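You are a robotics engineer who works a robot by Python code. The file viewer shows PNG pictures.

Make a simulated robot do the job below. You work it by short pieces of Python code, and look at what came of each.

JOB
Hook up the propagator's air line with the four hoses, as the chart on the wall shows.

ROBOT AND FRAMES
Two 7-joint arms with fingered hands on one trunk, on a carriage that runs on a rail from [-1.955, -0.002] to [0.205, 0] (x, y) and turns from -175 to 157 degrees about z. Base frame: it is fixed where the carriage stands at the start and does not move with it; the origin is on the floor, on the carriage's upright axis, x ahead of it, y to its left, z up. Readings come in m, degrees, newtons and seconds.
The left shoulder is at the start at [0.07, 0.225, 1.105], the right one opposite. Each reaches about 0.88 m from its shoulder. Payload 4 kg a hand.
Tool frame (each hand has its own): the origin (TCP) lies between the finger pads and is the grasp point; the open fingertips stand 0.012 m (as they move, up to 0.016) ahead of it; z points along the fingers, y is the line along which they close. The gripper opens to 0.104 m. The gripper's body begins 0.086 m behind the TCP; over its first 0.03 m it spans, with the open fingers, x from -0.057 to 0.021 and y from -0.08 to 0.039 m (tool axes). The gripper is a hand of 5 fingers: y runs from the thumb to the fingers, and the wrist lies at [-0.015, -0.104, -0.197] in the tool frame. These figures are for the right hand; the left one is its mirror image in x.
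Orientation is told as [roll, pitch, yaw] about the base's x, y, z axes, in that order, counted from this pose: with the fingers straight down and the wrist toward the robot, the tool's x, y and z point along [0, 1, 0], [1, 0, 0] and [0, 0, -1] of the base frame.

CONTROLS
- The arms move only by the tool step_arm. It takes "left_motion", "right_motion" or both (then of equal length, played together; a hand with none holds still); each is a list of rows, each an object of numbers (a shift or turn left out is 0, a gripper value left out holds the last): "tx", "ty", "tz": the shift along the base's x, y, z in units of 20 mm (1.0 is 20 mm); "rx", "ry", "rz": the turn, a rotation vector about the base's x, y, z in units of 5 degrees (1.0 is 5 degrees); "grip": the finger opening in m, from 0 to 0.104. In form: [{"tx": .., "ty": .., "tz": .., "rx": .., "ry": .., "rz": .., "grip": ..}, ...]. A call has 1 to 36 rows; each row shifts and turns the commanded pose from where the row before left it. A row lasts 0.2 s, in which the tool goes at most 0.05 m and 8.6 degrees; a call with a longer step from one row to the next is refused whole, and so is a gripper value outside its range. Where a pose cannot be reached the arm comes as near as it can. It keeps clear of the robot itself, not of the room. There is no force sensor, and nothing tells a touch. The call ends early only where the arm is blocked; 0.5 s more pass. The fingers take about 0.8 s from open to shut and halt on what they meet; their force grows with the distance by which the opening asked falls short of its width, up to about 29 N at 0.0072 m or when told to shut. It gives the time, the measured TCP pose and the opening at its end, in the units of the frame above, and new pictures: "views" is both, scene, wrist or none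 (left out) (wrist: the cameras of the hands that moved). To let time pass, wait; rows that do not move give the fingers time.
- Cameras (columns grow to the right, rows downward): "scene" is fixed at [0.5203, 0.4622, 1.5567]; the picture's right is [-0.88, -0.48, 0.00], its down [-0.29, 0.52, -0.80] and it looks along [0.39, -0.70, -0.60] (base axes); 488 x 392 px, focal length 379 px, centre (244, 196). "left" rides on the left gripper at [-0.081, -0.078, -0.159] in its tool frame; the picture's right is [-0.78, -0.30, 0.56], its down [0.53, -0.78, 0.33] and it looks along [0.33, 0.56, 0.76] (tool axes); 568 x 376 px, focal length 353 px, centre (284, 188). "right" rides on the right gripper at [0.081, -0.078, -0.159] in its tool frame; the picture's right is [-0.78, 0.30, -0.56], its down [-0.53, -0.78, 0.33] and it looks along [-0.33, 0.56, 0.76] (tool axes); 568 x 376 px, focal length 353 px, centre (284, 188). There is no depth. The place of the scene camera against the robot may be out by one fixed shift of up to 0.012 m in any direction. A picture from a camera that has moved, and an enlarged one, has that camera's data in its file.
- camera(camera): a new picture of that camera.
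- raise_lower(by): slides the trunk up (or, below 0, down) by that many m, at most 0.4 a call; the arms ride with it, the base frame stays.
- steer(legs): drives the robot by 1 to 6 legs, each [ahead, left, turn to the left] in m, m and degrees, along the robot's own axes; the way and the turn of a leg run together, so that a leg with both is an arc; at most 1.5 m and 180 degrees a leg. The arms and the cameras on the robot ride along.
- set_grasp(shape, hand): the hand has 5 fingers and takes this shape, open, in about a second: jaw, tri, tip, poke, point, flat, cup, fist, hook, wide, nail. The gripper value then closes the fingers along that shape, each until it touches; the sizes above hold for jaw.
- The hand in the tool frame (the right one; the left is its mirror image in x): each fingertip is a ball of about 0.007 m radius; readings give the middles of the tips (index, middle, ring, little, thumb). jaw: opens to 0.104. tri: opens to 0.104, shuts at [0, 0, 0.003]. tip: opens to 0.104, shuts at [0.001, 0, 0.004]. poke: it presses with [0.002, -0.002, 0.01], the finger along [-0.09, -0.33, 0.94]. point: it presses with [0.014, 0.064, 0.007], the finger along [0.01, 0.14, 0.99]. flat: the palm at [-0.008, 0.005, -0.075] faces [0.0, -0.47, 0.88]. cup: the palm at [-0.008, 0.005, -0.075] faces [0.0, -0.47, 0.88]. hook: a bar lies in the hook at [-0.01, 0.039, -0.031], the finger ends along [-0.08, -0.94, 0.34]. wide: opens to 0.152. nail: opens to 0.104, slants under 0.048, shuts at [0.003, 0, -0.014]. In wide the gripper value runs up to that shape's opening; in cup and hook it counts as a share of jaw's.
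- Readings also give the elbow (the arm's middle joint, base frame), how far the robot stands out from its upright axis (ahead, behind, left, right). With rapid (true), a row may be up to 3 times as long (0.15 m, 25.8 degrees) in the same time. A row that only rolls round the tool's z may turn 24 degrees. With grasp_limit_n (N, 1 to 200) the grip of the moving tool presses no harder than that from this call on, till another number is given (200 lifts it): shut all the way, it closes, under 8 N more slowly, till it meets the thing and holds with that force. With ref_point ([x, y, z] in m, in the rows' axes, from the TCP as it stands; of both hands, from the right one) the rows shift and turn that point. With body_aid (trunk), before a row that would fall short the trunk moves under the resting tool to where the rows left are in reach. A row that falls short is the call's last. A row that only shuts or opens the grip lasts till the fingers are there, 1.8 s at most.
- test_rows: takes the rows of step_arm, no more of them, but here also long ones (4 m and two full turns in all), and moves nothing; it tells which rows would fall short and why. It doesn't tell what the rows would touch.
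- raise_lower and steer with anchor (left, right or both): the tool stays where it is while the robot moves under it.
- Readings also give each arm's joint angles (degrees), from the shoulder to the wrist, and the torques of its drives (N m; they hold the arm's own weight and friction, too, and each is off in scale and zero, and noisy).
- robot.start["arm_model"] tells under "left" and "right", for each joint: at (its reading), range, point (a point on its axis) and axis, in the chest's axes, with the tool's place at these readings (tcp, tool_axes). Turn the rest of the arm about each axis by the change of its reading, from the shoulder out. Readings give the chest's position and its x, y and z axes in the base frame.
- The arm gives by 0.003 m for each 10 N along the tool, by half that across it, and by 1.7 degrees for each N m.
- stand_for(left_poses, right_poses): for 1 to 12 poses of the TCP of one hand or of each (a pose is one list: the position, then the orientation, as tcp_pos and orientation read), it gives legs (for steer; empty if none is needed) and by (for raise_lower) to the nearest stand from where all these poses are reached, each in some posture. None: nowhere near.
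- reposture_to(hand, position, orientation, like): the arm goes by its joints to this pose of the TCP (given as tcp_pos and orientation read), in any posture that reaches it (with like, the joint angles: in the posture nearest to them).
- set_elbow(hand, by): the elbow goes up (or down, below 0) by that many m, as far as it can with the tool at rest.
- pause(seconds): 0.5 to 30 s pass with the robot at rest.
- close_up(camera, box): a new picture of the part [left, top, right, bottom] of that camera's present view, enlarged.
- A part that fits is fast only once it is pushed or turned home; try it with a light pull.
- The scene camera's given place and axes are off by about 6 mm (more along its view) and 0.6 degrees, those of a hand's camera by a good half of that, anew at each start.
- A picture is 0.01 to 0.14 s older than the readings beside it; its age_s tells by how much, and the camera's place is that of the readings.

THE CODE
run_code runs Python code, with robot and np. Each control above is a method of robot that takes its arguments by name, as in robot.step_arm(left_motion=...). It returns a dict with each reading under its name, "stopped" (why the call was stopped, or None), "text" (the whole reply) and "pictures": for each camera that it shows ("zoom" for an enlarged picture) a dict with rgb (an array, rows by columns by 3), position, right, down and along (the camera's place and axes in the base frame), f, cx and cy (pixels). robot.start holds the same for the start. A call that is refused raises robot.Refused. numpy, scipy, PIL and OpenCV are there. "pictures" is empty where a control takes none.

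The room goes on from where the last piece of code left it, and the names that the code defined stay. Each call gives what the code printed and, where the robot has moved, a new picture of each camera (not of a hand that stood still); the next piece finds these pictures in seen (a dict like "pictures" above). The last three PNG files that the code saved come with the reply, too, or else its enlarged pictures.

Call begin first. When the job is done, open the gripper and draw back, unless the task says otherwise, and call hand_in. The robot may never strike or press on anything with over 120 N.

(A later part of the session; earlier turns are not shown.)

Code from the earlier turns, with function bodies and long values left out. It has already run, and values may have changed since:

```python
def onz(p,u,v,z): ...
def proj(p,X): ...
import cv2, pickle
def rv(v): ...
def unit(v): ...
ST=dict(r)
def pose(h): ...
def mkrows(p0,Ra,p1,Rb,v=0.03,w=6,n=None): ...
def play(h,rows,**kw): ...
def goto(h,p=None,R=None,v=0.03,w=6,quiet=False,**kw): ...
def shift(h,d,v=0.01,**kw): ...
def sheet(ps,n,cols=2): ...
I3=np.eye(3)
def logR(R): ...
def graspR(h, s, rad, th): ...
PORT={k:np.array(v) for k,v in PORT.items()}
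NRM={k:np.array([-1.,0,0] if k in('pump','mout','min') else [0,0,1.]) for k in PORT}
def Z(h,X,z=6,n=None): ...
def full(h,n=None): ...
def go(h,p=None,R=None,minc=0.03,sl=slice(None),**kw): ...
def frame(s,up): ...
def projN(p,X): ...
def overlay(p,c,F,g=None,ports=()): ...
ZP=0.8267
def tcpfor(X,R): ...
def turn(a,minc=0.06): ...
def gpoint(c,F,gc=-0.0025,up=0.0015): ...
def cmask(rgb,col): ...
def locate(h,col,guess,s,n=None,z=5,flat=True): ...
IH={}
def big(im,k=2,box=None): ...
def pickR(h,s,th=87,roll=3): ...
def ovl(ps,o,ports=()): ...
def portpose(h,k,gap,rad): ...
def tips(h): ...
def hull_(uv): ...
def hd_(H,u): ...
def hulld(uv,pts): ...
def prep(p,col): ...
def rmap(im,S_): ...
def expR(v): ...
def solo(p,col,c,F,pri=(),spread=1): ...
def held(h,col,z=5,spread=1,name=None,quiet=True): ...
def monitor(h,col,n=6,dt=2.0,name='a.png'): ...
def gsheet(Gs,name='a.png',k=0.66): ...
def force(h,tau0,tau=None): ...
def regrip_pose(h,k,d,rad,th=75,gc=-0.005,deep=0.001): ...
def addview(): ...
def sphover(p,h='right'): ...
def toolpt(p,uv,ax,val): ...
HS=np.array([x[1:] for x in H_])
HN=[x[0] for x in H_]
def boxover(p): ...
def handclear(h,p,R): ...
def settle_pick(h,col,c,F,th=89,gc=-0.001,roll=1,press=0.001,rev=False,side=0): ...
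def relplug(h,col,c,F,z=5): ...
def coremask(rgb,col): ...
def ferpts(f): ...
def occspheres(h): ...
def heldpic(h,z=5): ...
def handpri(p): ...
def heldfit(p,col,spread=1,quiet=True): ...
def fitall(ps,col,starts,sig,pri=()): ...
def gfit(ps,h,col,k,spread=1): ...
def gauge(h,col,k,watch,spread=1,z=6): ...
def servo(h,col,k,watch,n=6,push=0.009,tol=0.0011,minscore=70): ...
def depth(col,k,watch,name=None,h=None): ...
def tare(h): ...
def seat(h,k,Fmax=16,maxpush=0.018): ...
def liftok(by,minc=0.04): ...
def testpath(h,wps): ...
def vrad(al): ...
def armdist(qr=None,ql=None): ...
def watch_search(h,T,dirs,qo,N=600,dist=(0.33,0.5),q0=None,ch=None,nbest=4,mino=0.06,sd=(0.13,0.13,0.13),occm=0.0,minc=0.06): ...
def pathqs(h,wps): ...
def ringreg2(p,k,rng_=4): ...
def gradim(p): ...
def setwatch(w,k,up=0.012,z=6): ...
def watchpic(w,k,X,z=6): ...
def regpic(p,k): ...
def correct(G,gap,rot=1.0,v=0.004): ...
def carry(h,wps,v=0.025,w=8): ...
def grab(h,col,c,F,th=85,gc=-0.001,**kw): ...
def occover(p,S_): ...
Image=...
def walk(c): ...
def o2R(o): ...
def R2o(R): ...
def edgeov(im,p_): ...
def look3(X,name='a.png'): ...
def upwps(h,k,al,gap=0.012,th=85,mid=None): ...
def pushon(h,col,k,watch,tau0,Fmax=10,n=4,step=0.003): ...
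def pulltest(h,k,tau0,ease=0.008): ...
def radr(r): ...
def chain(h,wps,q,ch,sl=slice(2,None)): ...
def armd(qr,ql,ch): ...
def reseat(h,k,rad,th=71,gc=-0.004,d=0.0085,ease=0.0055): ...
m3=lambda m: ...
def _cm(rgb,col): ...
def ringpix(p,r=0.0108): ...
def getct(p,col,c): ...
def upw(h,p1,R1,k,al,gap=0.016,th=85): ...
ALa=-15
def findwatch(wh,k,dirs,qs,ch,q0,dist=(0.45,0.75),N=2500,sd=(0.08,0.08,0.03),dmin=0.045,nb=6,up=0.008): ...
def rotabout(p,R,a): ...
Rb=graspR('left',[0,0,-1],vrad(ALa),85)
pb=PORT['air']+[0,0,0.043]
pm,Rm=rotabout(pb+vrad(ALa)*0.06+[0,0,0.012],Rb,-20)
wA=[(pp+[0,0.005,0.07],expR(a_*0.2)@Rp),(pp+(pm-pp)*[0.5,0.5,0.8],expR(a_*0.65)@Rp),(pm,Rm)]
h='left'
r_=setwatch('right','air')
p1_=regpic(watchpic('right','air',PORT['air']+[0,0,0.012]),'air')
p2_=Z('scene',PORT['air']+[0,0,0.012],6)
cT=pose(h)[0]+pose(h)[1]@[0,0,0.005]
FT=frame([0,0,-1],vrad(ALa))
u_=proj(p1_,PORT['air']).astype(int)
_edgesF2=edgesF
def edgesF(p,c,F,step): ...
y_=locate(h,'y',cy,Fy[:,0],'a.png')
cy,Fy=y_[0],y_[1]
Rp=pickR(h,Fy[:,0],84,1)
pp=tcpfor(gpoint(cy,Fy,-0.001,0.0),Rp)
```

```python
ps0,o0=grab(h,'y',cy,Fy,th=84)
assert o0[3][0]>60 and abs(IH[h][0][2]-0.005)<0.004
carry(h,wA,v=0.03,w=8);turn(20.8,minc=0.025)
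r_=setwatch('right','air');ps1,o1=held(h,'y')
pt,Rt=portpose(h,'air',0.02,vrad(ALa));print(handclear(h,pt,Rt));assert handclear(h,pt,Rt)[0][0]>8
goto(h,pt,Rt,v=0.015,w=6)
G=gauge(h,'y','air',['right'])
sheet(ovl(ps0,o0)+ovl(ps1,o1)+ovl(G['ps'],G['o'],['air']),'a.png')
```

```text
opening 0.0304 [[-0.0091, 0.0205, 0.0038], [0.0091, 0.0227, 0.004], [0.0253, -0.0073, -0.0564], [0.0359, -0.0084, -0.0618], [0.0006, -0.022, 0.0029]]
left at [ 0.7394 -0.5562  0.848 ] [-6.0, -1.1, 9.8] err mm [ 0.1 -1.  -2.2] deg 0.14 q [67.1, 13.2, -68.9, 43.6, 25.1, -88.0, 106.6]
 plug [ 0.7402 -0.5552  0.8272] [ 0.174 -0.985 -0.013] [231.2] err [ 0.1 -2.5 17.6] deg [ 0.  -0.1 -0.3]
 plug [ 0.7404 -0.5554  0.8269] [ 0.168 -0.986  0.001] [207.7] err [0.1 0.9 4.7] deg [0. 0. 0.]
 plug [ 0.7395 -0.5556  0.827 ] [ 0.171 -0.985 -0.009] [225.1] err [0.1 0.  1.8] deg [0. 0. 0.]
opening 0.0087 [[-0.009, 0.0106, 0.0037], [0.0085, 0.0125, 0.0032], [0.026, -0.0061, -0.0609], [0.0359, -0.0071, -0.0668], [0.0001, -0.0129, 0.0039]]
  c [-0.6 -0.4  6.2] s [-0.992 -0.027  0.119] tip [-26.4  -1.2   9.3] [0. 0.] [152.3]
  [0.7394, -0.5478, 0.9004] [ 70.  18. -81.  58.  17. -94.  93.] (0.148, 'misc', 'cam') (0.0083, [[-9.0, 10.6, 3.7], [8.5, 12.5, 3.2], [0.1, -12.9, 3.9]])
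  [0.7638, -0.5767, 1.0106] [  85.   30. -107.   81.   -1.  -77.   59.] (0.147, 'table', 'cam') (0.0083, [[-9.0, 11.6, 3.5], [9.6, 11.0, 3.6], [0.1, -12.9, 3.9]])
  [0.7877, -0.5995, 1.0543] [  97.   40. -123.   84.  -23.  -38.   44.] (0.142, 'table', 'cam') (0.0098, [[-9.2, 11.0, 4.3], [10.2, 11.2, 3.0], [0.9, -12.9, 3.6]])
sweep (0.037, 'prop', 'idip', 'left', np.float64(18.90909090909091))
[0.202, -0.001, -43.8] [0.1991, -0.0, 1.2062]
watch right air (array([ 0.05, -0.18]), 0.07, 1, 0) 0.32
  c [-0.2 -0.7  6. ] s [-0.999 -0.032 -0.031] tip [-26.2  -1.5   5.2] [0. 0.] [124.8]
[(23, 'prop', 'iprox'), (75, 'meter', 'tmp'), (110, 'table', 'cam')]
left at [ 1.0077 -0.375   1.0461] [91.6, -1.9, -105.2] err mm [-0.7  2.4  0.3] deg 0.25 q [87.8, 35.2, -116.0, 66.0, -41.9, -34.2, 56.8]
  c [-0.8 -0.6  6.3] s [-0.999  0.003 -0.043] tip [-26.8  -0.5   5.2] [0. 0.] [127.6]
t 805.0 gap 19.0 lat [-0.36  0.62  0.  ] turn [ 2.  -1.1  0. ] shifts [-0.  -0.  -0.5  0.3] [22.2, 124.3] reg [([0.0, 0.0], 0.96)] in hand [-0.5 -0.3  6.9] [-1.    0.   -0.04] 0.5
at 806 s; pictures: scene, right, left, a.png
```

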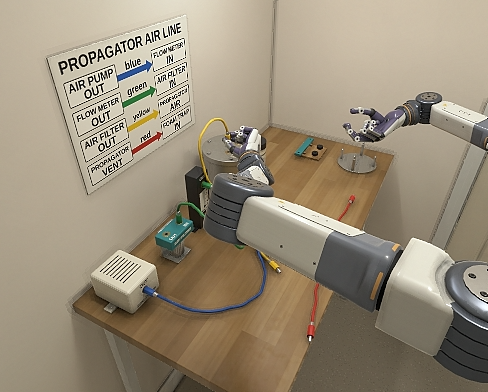

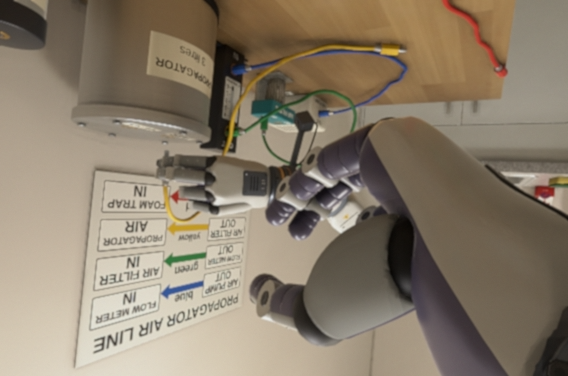

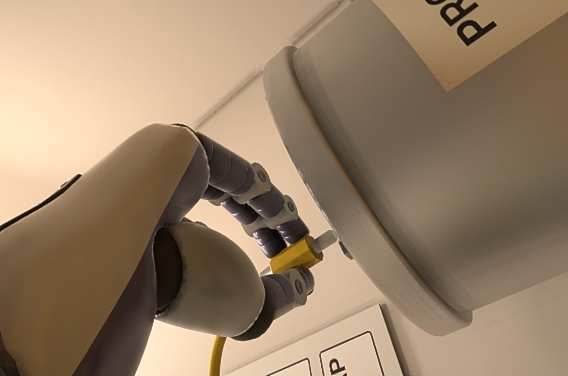

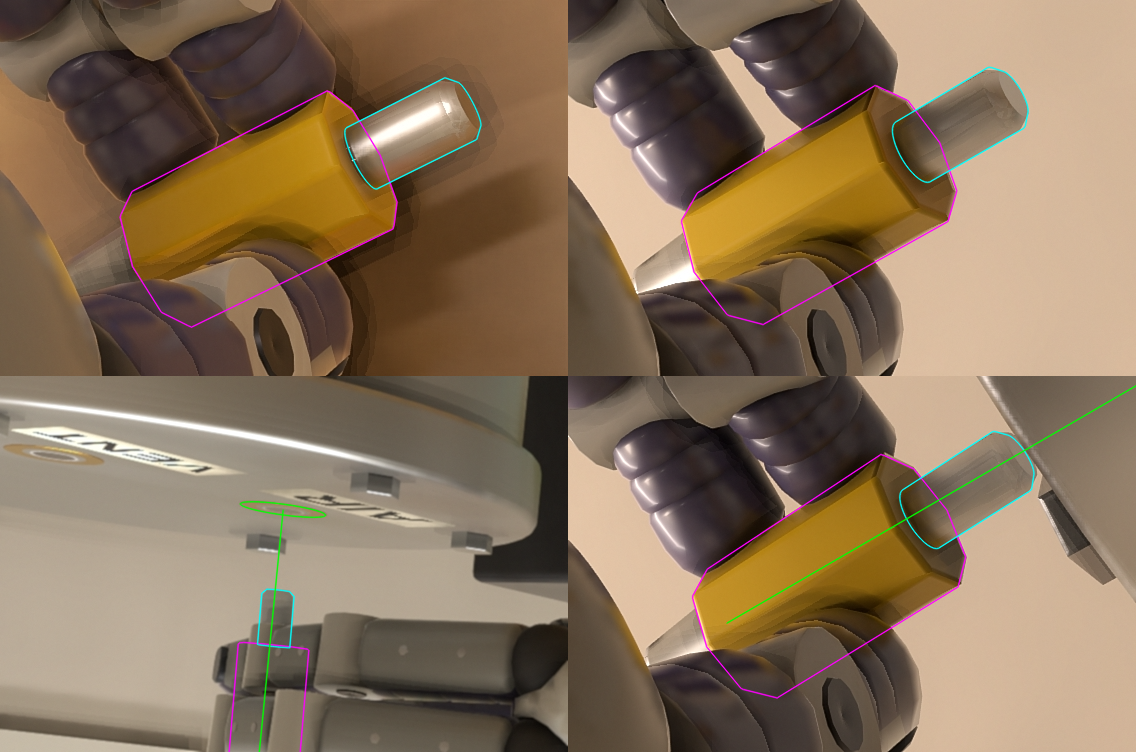

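```python
G0_=gauge(h,'y','air',['right']);Gs=[G0_]
if np.linalg.norm(G0_['ang'])<6 and G0_['o'][3][-1]>80:
    G0_['ang']=G0_['ang']+pose(h)[1][:,1]*0.0
    correct(G0_,0.0035,1.0,v=0.006);keep=(IH[h][0].copy(),IH[h][1].copy());tau0=tare(h)
    G1=gauge(h,'y','air',['right']);Gs.append(G1);print(handclear(h,*pose(h)))
gsheet(Gs,k=1)
```

```text
c [-0.9 -0.6  6.3] s [-0.999  0.005 -0.044] tip [-26.8  -0.4   5.2] [0. 0.] [125.8]
t 805.0 gap 19.1 lat [-0.38  0.56  0.  ] turn [ 2.1 -1.2  0. ] shifts [-0.  -0.  -0.5  0.3] [20.8, 121.5] reg [([0.0, 0.0], 0.96)] in hand [-0.5 -0.3  6.9] [-1.    0.01 -0.04] 0.6
  c [-1.  -0.6  6.2] s [-0.999  0.013 -0.04 ] tip [-27.   -0.2   5.1] [0. 0.] [55.6]
t 806.8 gap 3.4 lat [1.2  0.42 0.  ] turn [ 1.2  1.  -0. ] shifts [-0.   0.  -0.2 -0.6] [42.6, 54.3] reg [([-0.1, 0.1], 0.91)] in hand [-1.5 -1.   5.4] [-1.    0.02 -0.02] 0.5
[(7, 'prop', 'iprox'), (68, 'meter', 'tmp'), (98, 'table', 'cam')]
at 807 s; pictures: scene, left, a.png
```

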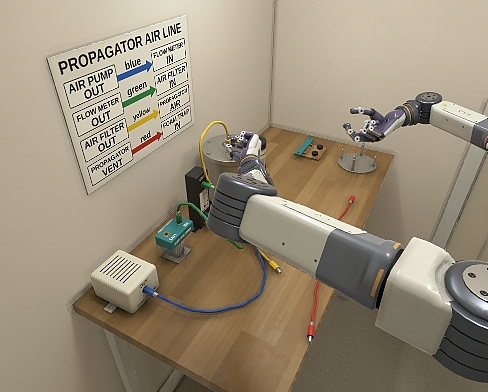

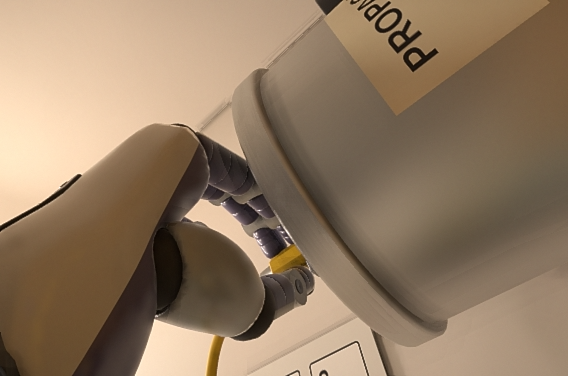

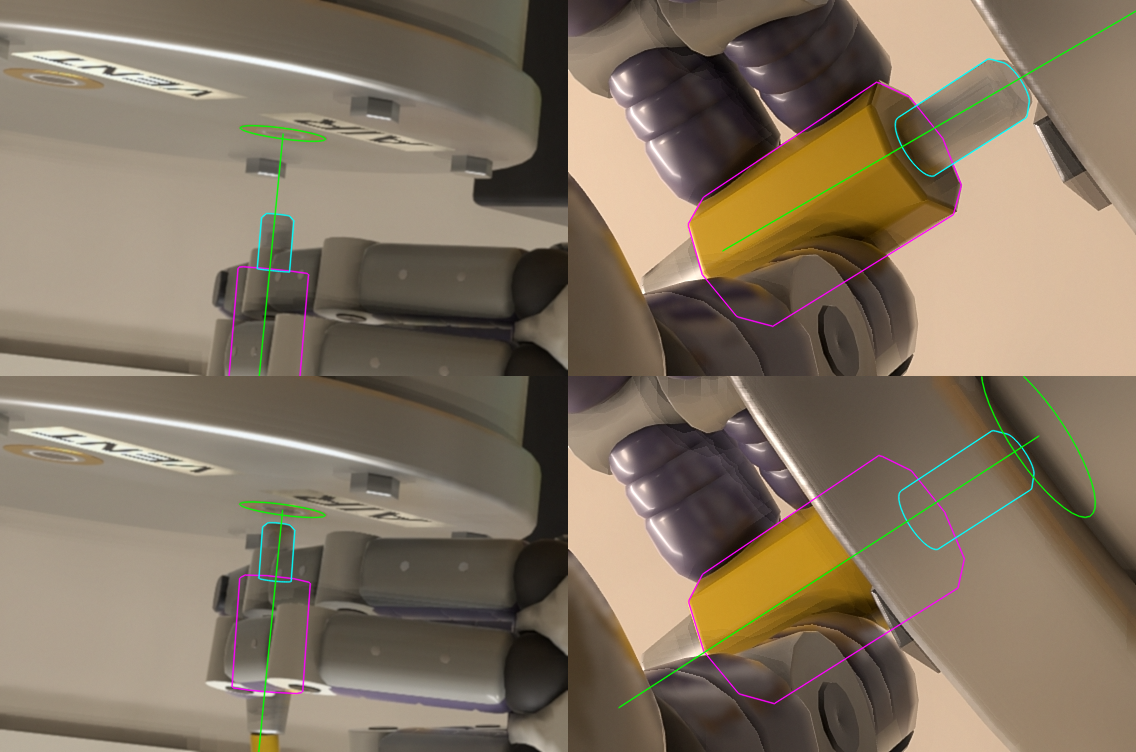

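```python
G1['lat']=G1['lat']*0.6;tp,R_=pose(h)
play(h,mkrows(np.zeros(3),I3,-G1['lat']+[0,0,-0.0085],I3,0.003,1.5));print(np.round(force(h,tau0),1),tips(h))
def wview(w,k,name=None):
    p=regpic(watchpic(w,k,PORT[k]),k);return p
pw=wview('right','air');IH[h]=keep
G2=gauge(h,'y','air',['right']);sheet([pw]+ovl(G2['ps'],G2['o'],['air'])+[Z('scene',PORT['air']+[0,0,0.01],6)],'a.png')
```

```text
[-0.5  0.7 -2.4] (0.0079, [[-8.8, 12.1, 4.0], [9.1, 12.3, 4.3], [0.5, -13.5, 3.4]])
  c [-0.6 -0.4  6.3] s [-0.998  0.003 -0.059] tip [-26.6  -0.3   4.8] [0. 0.] [27.8]
t 808.5 gap -3.4 lat [ 0.49 -1.48  0.  ] turn [ 2.   1.8 -0. ] shifts [ 0.  0.  0. -0.] [25.6, 26.1] reg [([-0.3, -0.4], 0.8)] in hand [-0.4  0.1  7.2] [-1.    0.03 -0.  ] 0.4
at 808 s; pictures: scene, left, a.png
```

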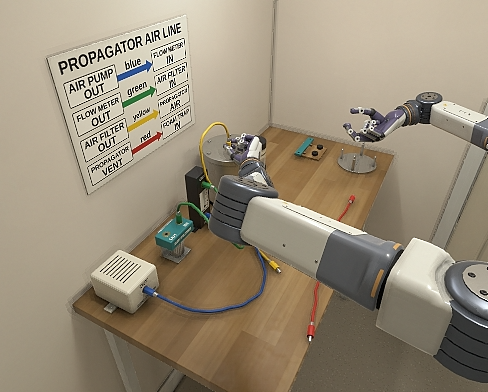

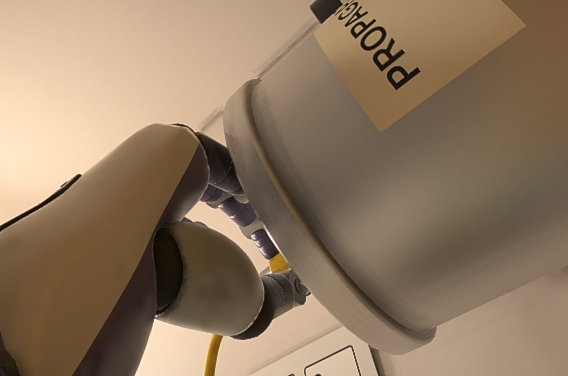

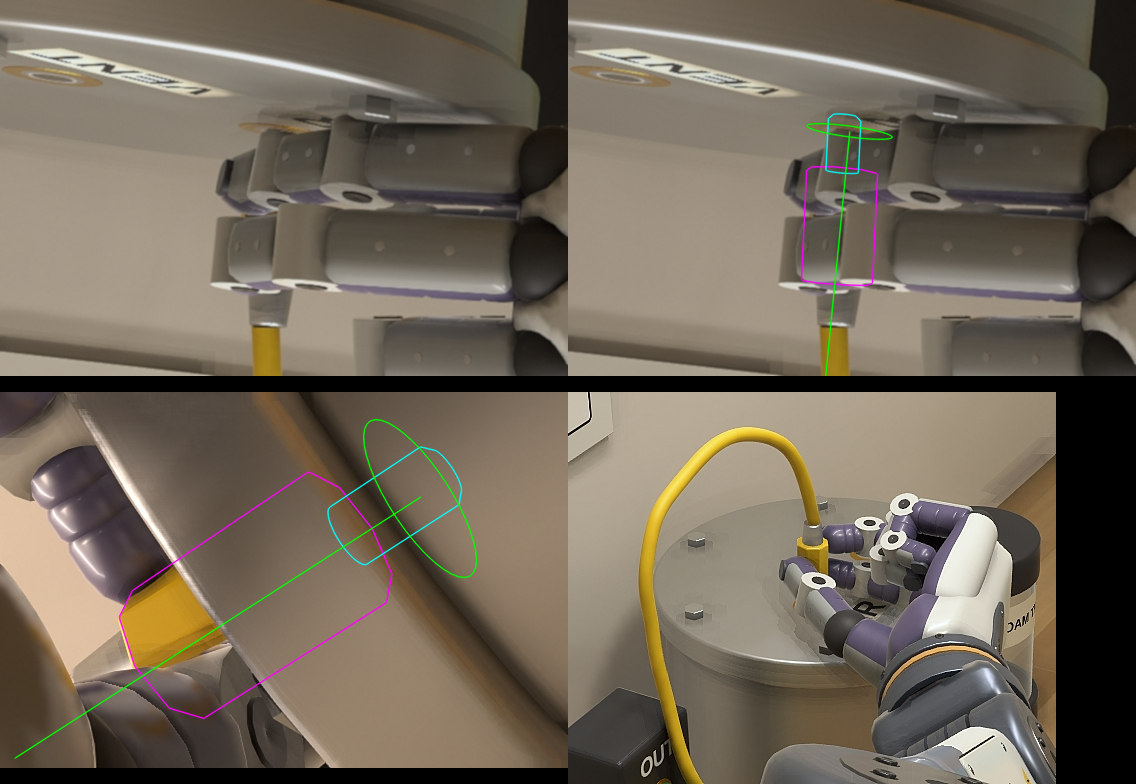

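```python
def lean(h,k,deg,push,zc=0.005,v=0.002,w=2):
    tp,R=pose(h);n=NRM[k];rad=unit(-R[:,2]+n*(n@R[:,2]));ax=np.cross(rad,n);dR=rv(ax*deg);r_=R@[0,0,zc]
    play(h,mkrows(np.zeros(3),I3,r_-dR@r_-n*push,dR,v,w));R=pose(h)[1];print('theta',round(np.degrees(np.arccos(-R[:,2]@n)),1),tips(h),handclear(h,*pose(h))[0])
lean(h,'air',7,0.003);print(np.round(force(h,tau0),1));pw1=wview('right','air')
lean(h,'air',8,0.004);print(np.round(force(h,tau0),1));pw2=wview('right','air')
G2=gauge(h,'y','air',['right']);sheet([pw1,pw2]+ovl(G2['ps'],G2['o'],['air']),'a.png')
```

```text
theta 85.8 (0.0079, [[-8.8, 12.1, 4.0], [9.9, 11.8, 3.4], [0.5, -13.5, 3.4]]) (3, 'prop', 'ipip')
[ 2.4 -3.6 -5.6]
theta 77.9 (0.0079, [[-7.9, 12.5, 4.5], [9.9, 11.8, 3.4], [0.5, -13.5, 3.4]]) (3, 'prop', 'idip')
[ 0.4 -2.3 -6.5]
  c [ 1.1 -0.8  6.5] s [-0.984 -0.115 -0.134] tip [-24.5  -3.8   3. ] [0. 0.] [63.7]
t 810.8 gap -6.4 lat [-0.11 -0.14  0.  ] turn [-0.1 -3.8  0. ] shifts [ 0.   0.   0.4 -0.3] [29.0, 54.4] reg [([-0.1, -0.3], 0.93)] in hand [ 0.4 -0.2  7.9] [-0.99  0.02  0.15] 0.7
at 811 s; pictures: scene, left, a.png
```

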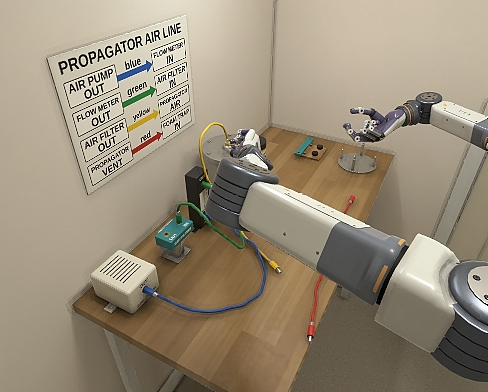

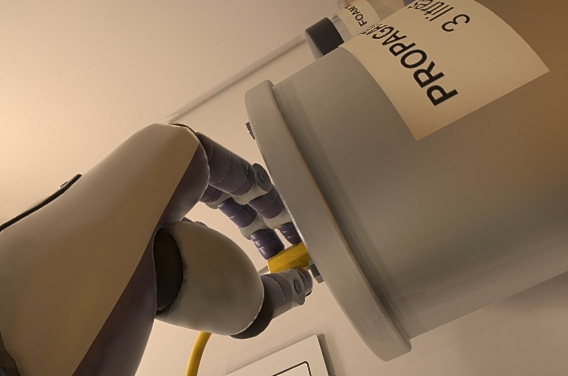

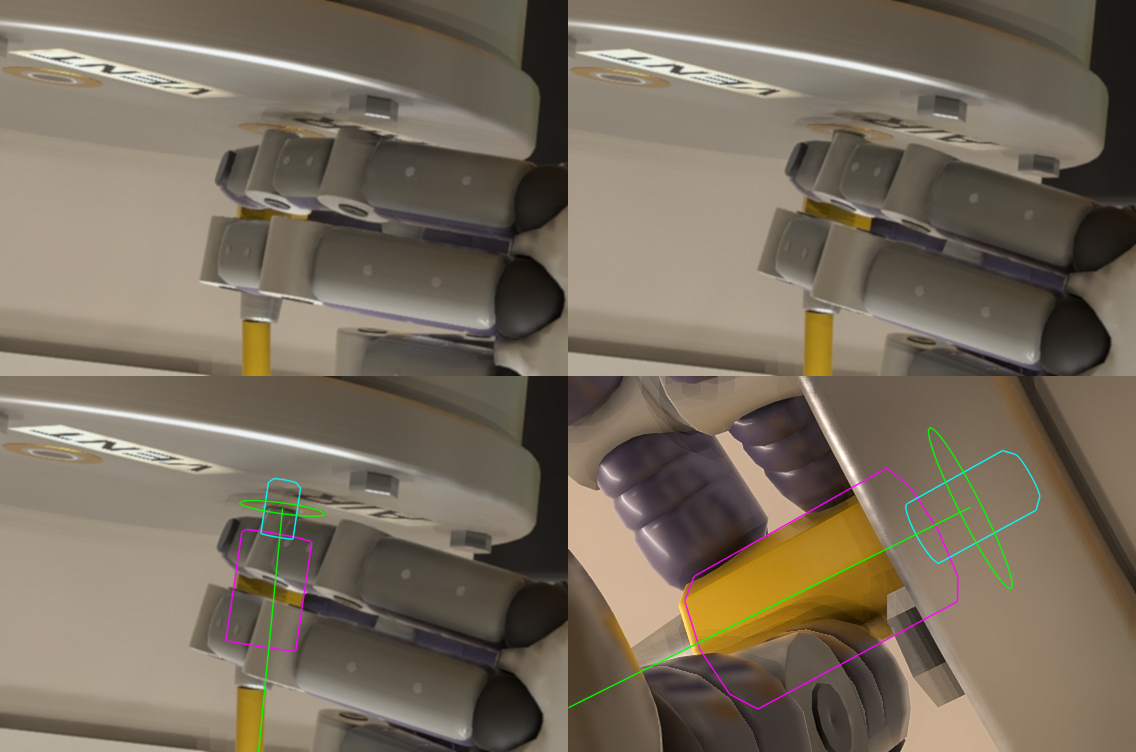

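```python
lean(h,'air',4,0.004);print(np.round(force(h,tau0),1));pw1=wview('right','air')
Fo=force(h,tau0)
if -Fo[2]<8.5:lean(h,'air',0,0.002);print(np.round(force(h,tau0),1))
pw2=wview('right','air')
G2=gauge(h,'y','air',['right']);sheet([pw1,pw2]+ovl(G2['ps'],G2['o'],['air']),'a.png')
```

```text
theta 73.8 (0.0078, [[-7.7, 9.9, 4.2], [9.9, 11.8, 3.4], [1.9, -13.2, 3.4]]) (2, 'prop', 'idip')
[ 4.5 -5.9 -9.3]
  c [ 1.  -1.4  6.4] s [-0.994 -0.103  0.034] tip [-24.9  -4.1   7.3] [0. 0.] [73.0]
t 811.5 gap -6.2 lat [-7.94  6.11  0.  ] turn [ -7.7 -10.2   0. ] shifts [ 0.   0.   0.9 -0.5] [16.9, 70.4] reg [([-0.7, -0.9], 0.92)] in hand [ 0.  -3.   3.2] [-0.99 -0.08  0.07] 0.5
at 812 s; pictures: scene, left, a.png
```

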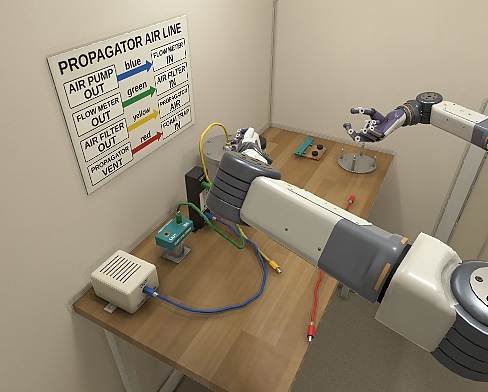

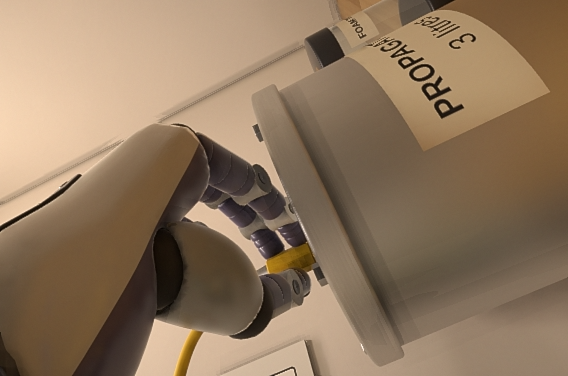

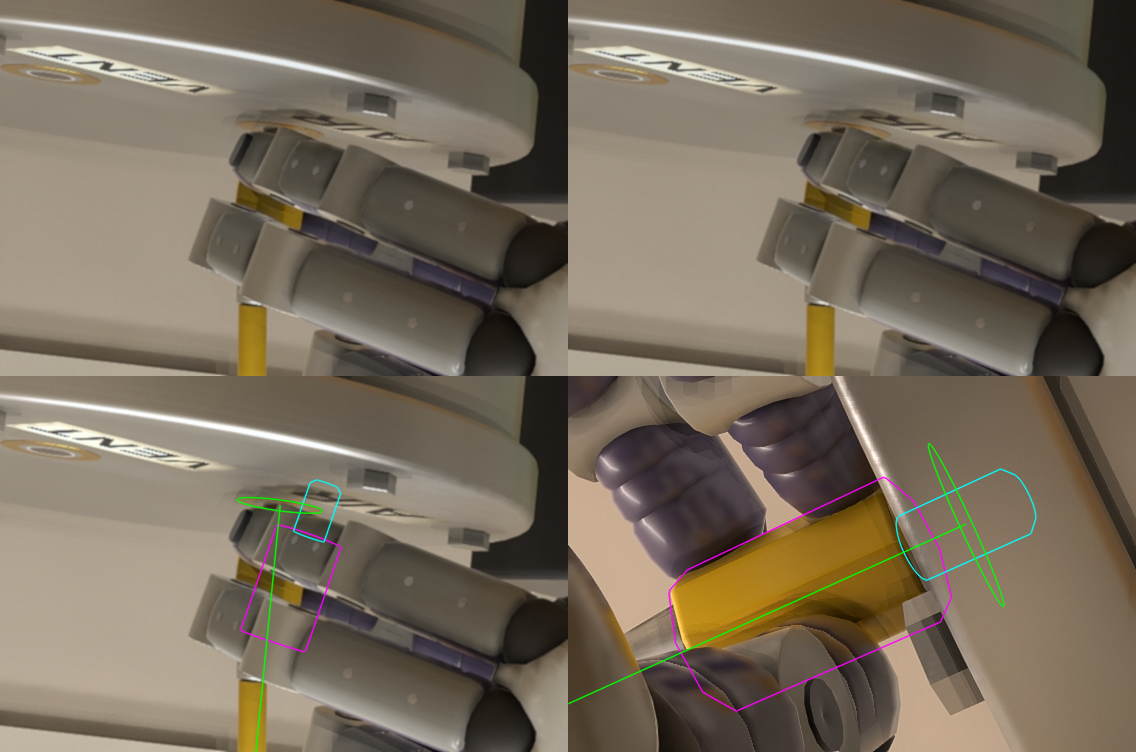

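```python
reseat(h,'air',vrad(ALa),th=64,gc=-0.0035,ease=0.006)
depth('y','air',['right','left','scene'],'a.png',h=h)
```

```text
opening 0.0239 [[-0.0089, 0.0205, 0.0035], [0.0086, 0.0201, 0.0038], [0.0248, -0.0058, -0.0569], [0.037, -0.008, -0.0623], [0.0003, -0.0208, 0.0029]]
[(8, 'prop', 'idip'), (72, 'meter', 'tprox'), (117, 'wall', 'tip')] [(3, 'prop', 'idip'), (70, 'meter', 'tprox'), (117, 'wall', 'tip')]
left fine err mm [ 1.1  0.  -0. ] deg [ 0.3  0.  -0.1]
air depth mm 7.4 tilt [ 0.7 -0.9  0. ] [12.1, 100.7, 0.1] [7.4, 6.5, 6.5] [([0.0, 0.1], 0.89), (0.15, 0.28), (1, 1)]
at 816 s; pictures: scene, left, a.png
```

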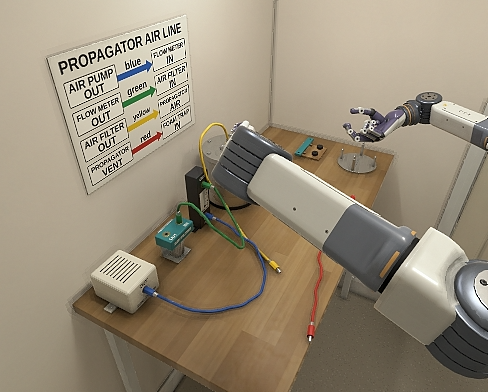

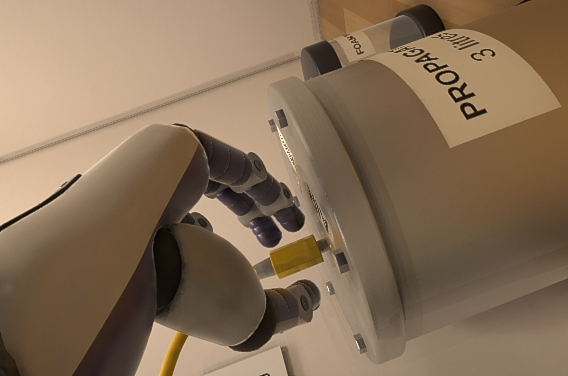

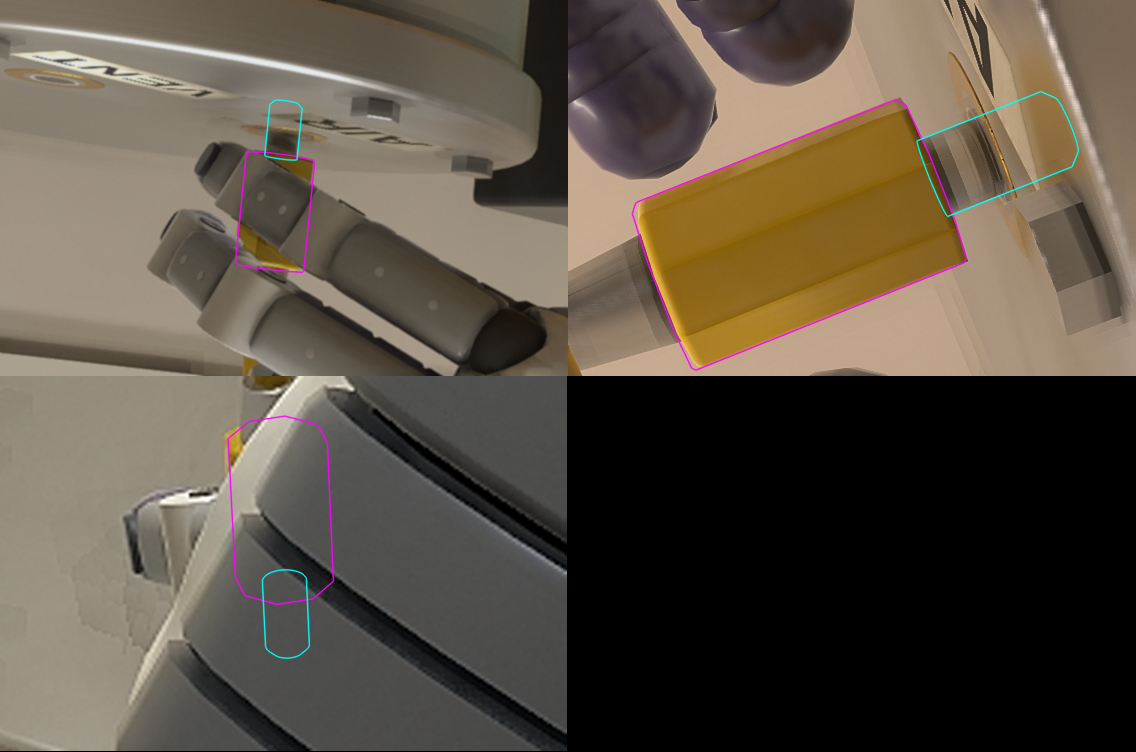

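```python
shift(h,[0,0,0.001],0.002)
seat(h,'air',maxpush=0.021)
shift(h,vrad(ALa)*0.03+[0,0,0.01],0.006)
depth('y','air',['right','left'],'a.png',h=h)
```

```text
opening 0.0076 [[-0.0102, 0.0124, 0.0052], [0.0095, 0.0123, 0.0042], [0.0245, -0.0074, -0.0611], [0.0358, -0.0082, -0.0677], [0.0001, -0.0111, 0.0024]]
  push 3.0 moved 0.7 F along 1.5 [-1.9  3.5 -1.5]
  push 6.0 moved 1.5 F along 5.3 [-2.2  3.9 -5.3]
  push 9.0 moved 2.8 F along 8.1 [-1.3  4.1 -8.1]
  push 12.0 moved 3.9 F along 11.1 [ -0.5   3.5 -11.1]
  push 15.0 moved 8.1 F along 10.0 [ -0.4   3.6 -10. ]
  push 18.0 moved 8.4 F along 12.7 [ -2.5   6.2 -12.7]
  push 21.0 moved 8.4 F along 18.5 [ -2.2   5.2 -18.5]
  hold 21.0 moved 8.2 F along 17.9 [ -3.3   6.9 -17.9]
  ease 11.1 moved 5.9 F along 6.5 [-2.3  4.3 -6.5]
  pull 9.1 moved 5.6 F along 3.5 [-1.9  4.2 -3.5]
  pull 7.1 moved 5.5 F along 1.1 [-4.1  6.4 -1.1]
  pull 5.1 moved 6.7 F along -1.5 [-5.7  9.5  1.5]
  pull 3.1 moved 4.1 F along -8.4 [-3.8  5.2  8.4]
  rest 6.1 moved 7.2 F along -4.7 [-4.5  4.8  4.7]
(0.0071, [[-9.4, 12.0, 4.1], [9.5, 12.3, 4.2], [1.3, -11.8, 2.6]])
opening 0.0277 [[-0.0092, 0.0206, 0.0036], [0.0088, 0.0208, 0.0041], [0.0245, -0.0073, -0.0557], [0.0379, -0.0077, -0.0617], [0.0003, -0.0219, 0.0031]]
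air depth mm 13.3 tilt [ 0.4  0.5 -0. ] [40.9, 74.9] [13.3, 13.3, 13.3] [([-0.2, -0.2], 0.95), (0.42, 0.39)]
at 832 s; pictures: scene, left, a.png
```

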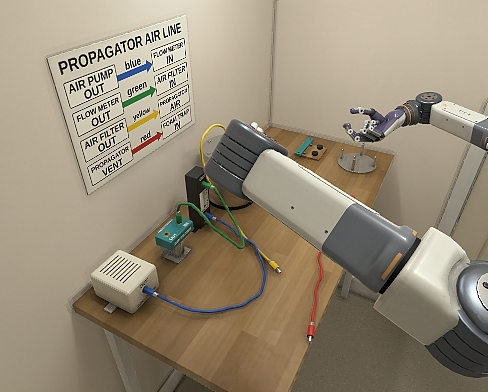

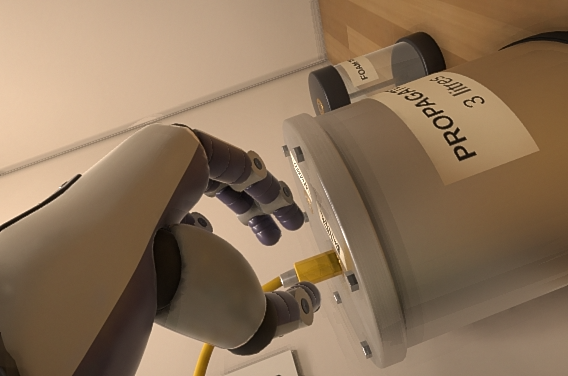

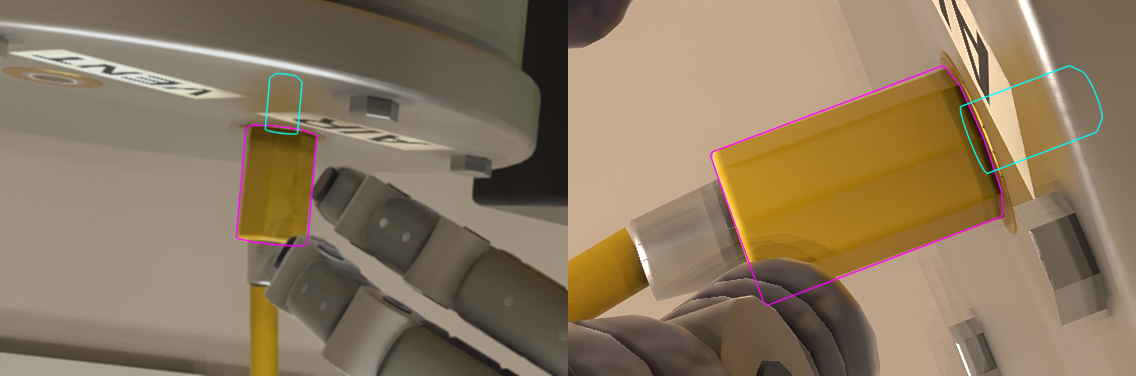

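```python
tp,R_=pose(h)
wps=[(tp+vrad(ALa)*0.06+[0,-0.01,0.03],R_),(np.array([0.80,-0.36,1.17]),graspR(h,[0,0,-1],vrad(-15),55))]
testpath(h,wps);print([armdist(ql=q) for q in pathqs(h,wps)[::3]]);carry(h,wps,v=0.02,w=6)
pR=Z('right',[0.92,-0.22,0.95],1.8);pS=Z('scene',[0.92,-0.2,0.95],2.2);sheet([pR,pS,full('left')],'a.png')
```

```text
reach True 
    [ 111.3   35.9 -132.6   86.6   13.3  -25.9   35.6] 0.0 12 (0.04, 'prop', 'tip')
    [ 119.6   40.  -113.4  103.6   51.7  -45.3    6. ] 0.0 16 (0.092, 'prop', 'tip')
[0.227, 0.212, 0.198, 0.18, 0.17, 0.17]
  [0.9237, -0.3652, 1.0585] [ 109.   37. -128.   86.   16.  -26.   30.] (0.169, 'prop', 'flange') (0.0277, [[-9.2, 20.6, 3.6], [8.8, 20.8, 4.1], [0.3, -21.9, 3.1]])
  [0.8008, -0.3577, 1.1686] [ 126.   38. -122.  103.   52.  -40.   12.] (0.329, 'prop', 'flange') (0.0277, [[-9.2, 20.6, 3.6], [8.8, 20.8, 4.1], [0.3, -21.9, 3.1]])
at 835 s; pictures: scene, left, a.png
```

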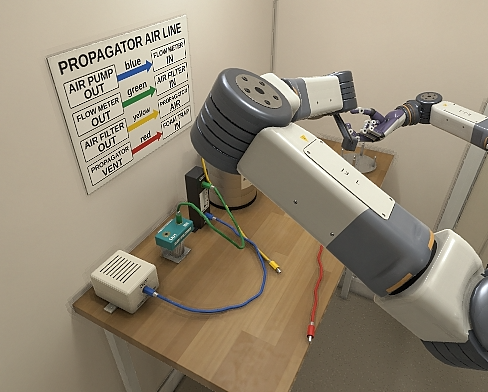

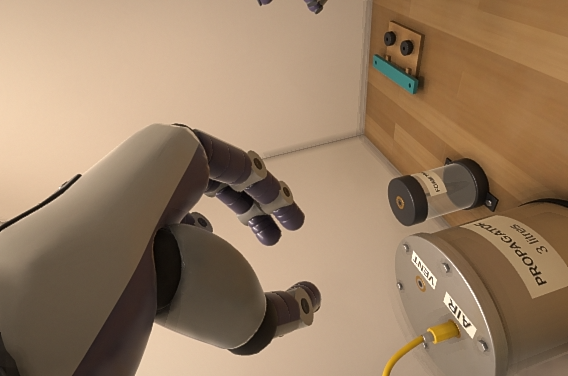

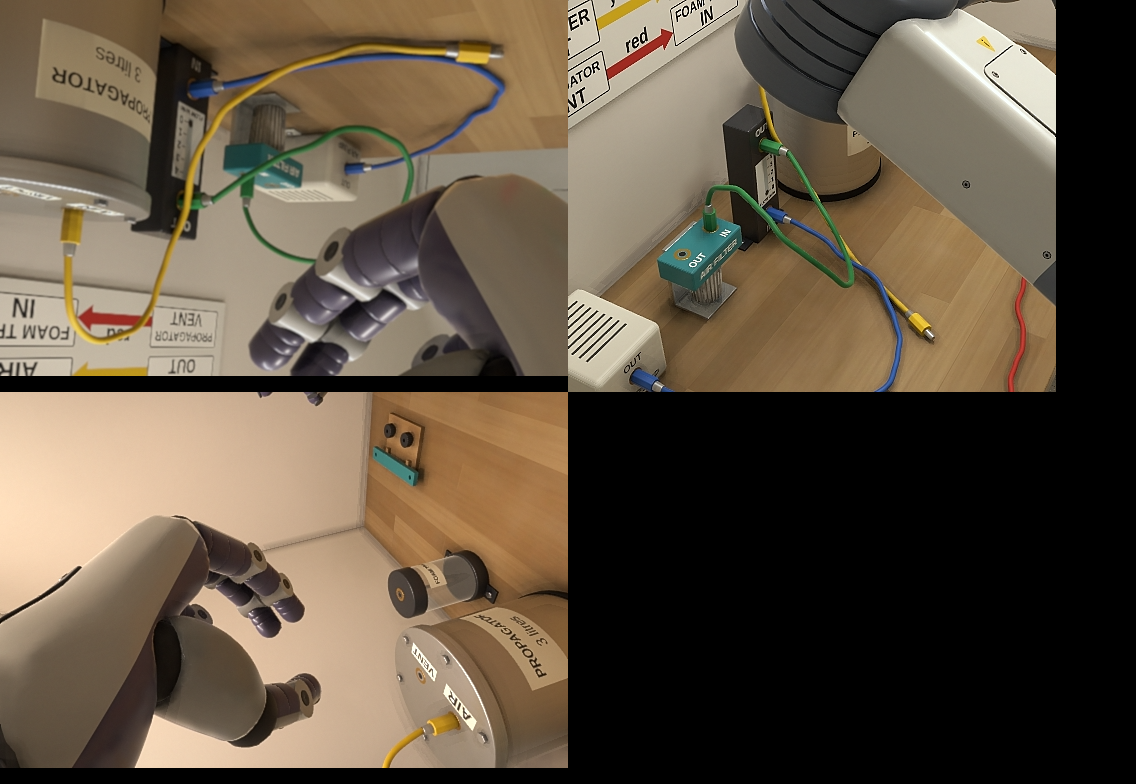

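```python
def carve(ps,col,lo,hi,st=0.004):
    g=np.stack(np.meshgrid(*[np.arange(a,b,st) for a,b in zip(lo,hi)],indexing='ij'),-1).reshape(-1,3)
    for p in ps:
        m=cv2.dilate(cmask(p['rgb'],col),np.ones((3,3),np.uint8));u=projN(p,g).astype(int);H,W=m.shape;ok=(u[:,0]>=0)&(u[:,1]>=0)&(u[:,0]<W)&(u[:,1]<H)
        g=g[ok];u=u[ok];g=g[m[u[:,1],u[:,0]]>0]
    return g
GH=carve([pR,pS],'g',(0.75,-0.3,0.83),(1.06,-0.03,1.08))
k_=np.unique(np.round(GH/0.02),axis=0,return_index=True)[1];print(len(GH));print(np.round(GH[k_]*1000).astype(int).tolist())
y_=locate('scene','y',onz(pS,352,325,ZP),[-0.85,0.5,0],'a.png')
```

```text
2138
[[826, -132, 910], [826, -132, 934], [826, -128, 914], [838, -156, 890], [838, -156, 894], [838, -148, 890], [830, -140, 902], [830, -140, 910], [830, -136, 934], [830, -128, 906], [830, -128, 910], [830, -128, 934], [834, -108, 926], [838, -108, 934], [866, -192, 890], [850, -176, 886], [850, -172, 894], [850, -168, 886], [850, -148, 882], [870, -196, 890], [870, -192, 894], [870, -188, 886], [870, -164, 878], [894, -212, 902], [898, -212, 910], [890, -208, 898], [894, -208, 910], [898, -172, 882], [890, -168, 882], [906, -168, 1010], [910, -220, 914], [910, -208, 914], [910, -172, 886], [922, -172, 894], [926, -184, 1006], [914, -172, 1010], [910, -168, 886], [910, -168, 894], [910, -168, 1010], [930, -232, 926], [938, -232, 934], [946, -232, 950], [930, -228, 922], [934, -228, 934], [946, -228, 950], [946, -212, 990], [934, -192, 1006], [934, -172, 898], [930, -188, 1006], [930, -188, 1010], [930, -168, 894], [942, -168, 910], [942, -112, 1002], [938, -108, 1002], [938, -108, 1010], [950, -240, 942], [950, -236, 950], [950, -228, 934], [950, -228, 950], [950, -220, 978], [950, -212, 990], [954, -208, 986], [950, -208, 990], [950, -176, 902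], [950, -172, 910], [950, -168, 898], [950, -168, 910], [950, -116, 1002], [950, -112, 1010], [950, -108, 1002], [950, -104, 1010], [958, -72, 998], [958, -68, 998], [986, -252, 962], [970, -248, 958], [974, -196, 898], [978, -188, 894], [970, -180, 914], [982, -176, 934], [970, -168, 914], [986, -168, 934], [986, -144, 982], [974, -132, 994], [970, -128, 998], [970, -108, 1002], [970, -80, 998], [970, -68, 998], [994, -256, 962], [990, -248, 966], [990, -248, 974], [1002, -228, 966], [990, -188, 926], [990, -180, 934], [990, -172, 950], [990, -168, 930], [990, -168, 934], [990, -156, 970], [990, -152, 974], [998, -148, 966], [990, -148, 978], [1006, -128, 970], [990, -128, 986], [990, -128, 990], [998, -108, 986], [990, -108, 990], [1010, -256, 966], [1010, -240, 966], [1010, -240, 974], [1010, -228, 966], [1010, -228, 974], [1010, -184, 938], [1018, -176, 950], [1014, -168, 942], [1026, -168, 950], [1014, -132, 906], [1010, -132, 910], [1010, -132, 934], [1010, -148, 958], [1010, -132, 974], [1018, -128, 906], [1010, -128, 910], [1010, -128, 934], [1010, -128, 962], [1010, -128, 974], [1030, -236, 962], [1030, -172, 942], [1034, -152, 930], [1030, -168, 942], [1030, -168, 950], [1030, -148, 926], [1030, -148, 934], [1030, -128, 910]]
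scene y c [ 0.7659 -0.1837  0.8267] s [-0.8855  0.4647  0.0004] roll -1.6 (0.77, 0.002) rel tcp
at 835 s; pictures: a.png
```

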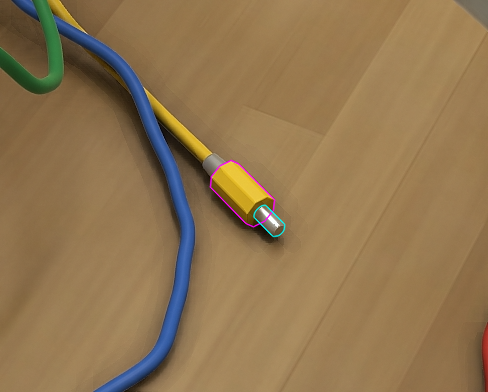

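```python
def poly(P,n=8):
    P=np.array(P);return np.concatenate([np.linspace(a,b,n) for a,b in zip(P[:-1],P[1:])])
HOSE={'g':poly([(1.0206,-0.131,0.912),(1.0206,-0.131,0.95),(0.99,-0.125,0.99),(0.95,-0.11,1.005),(0.90,-0.105,0.995),(0.86,-0.105,0.965),(0.835,-0.11,0.93),(0.83,-0.135,0.905),(0.85,-0.172,0.888),(0.895,-0.21,0.903),(0.935,-0.23,0.93),(0.975,-0.244,0.96),(1.016,-0.244,0.9647)])}
def hoseclear(h,p,R):
    hs=HS.copy()
    if h=='left':hs[:,0]*=-1
    P=p+hs[:,:3]@R.T;o=[]
    for n,H in HOSE.items():d=np.linalg.norm(P[:,None]-H[None],axis=2).min(1)-hs[:,3]-0.004;k=d.argmin();o.append((round(float(d[k])*1000),n,HN[k]))
    return sorted(o)[0]
def pathclear(h,wps):
    out=[]
    for (a,Ra),(b,Rb) in zip(wps[:-1],wps[1:]):
        v=logR(Rb@Ra.T);L=[(a+(np.array(b)-a)*t,expR(v*t)@Ra) for t in np.linspace(0,1,8)];out.append((min(hoseclear(h,*x) for x in L),min(handclear(h,*x)[0] for x in L)))
    return out
im=np.array(pS['rgb']).astype(np.uint8).copy();cv2.polylines(im,[projN(pS,HOSE['g']).astype(np.int32)],False,(255,0,255));im2=np.array(pR['rgb']).astype(np.uint8).copy();cv2.polylines(im2,[projN(pR,HOSE['g']).astype(np.int32)],False,(255,0,255));sheet([im,im2],'a.png')
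cy,Fy=y_[0],y_[1];Rp=pickR('right',Fy[:,0],86,1);pp=tcpfor(gpoint(cy,Fy,-0.001,0.0),Rp);print(hoseclear('right',pp,Rp))
for al in(-30,-40,-50,-60):
  for th in(88,80,55):
    Rb=graspR('right',[0,0,-1],vrad(al),th);pb=tcpfor(PORT['fout']+[0,0,0.02],Rb);print(al,th,hoseclear('right',pb,Rb),handclear('right',pb,Rb))
```

```text
(19, 'g', 'little')
-30 88 (3, 'g', 'neck') [(3, 'filter', 'idip'), (10, 'table', 'cam'), (21, 'pump', 'iprox')]
-30 80 (3, 'g', 'neck') [(4, 'filter', 'idip'), (28, 'pump', 'iprox'), (36, 'table', 'cam')]
-30 55 (4, 'g', 'flange') [(11, 'filter', 'idip'), (44, 'pump', 'ipip'), (97, 'wall', 'mdip')]
-40 88 (33, 'g', 'wrist') [(2, 'filter', 'idip'), (10, 'table', 'cam'), (17, 'pump', 'imcp')]
-40 80 (30, 'g', 'neck') [(4, 'filter', 'idip'), (25, 'pump', 'iprox'), (36, 'table', 'cam')]
-40 55 (20, 'g', 'flange') [(10, 'filter', 'idip'), (43, 'pump', 'ipip'), (93, 'wall', 'mdip')]
-50 88 (45, 'g', 'tip') [(2, 'filter', 'idip'), (10, 'table', 'cam'), (15, 'pump', 'imcp')]
-50 80 (45, 'g', 'tip') [(4, 'filter', 'idip'), (24, 'pump', 'iprox'), (36, 'table', 'cam')]
-50 55 (39, 'g', 'flange') [(10, 'filter', 'idip'), (43, 'pump', 'ipip'), (89, 'wall', 'mpip')]
-60 88 (50, 'g', 'tip') [(2, 'filter', 'idip'), (10, 'table', 'cam'), (15, 'pump', 'imcp')]
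-60 80 (50, 'g', 'tip') [(4, 'filter', 'idip'), (24, 'pump', 'iprox'), (36, 'table', 'cam')]
-60 55 (44, 'g', 'tip') [(10, 'filter', 'idip'), (44, 'pump', 'ipip'), (82, 'wall', 'mpip')]
at 835 s; pictures: a.png
```

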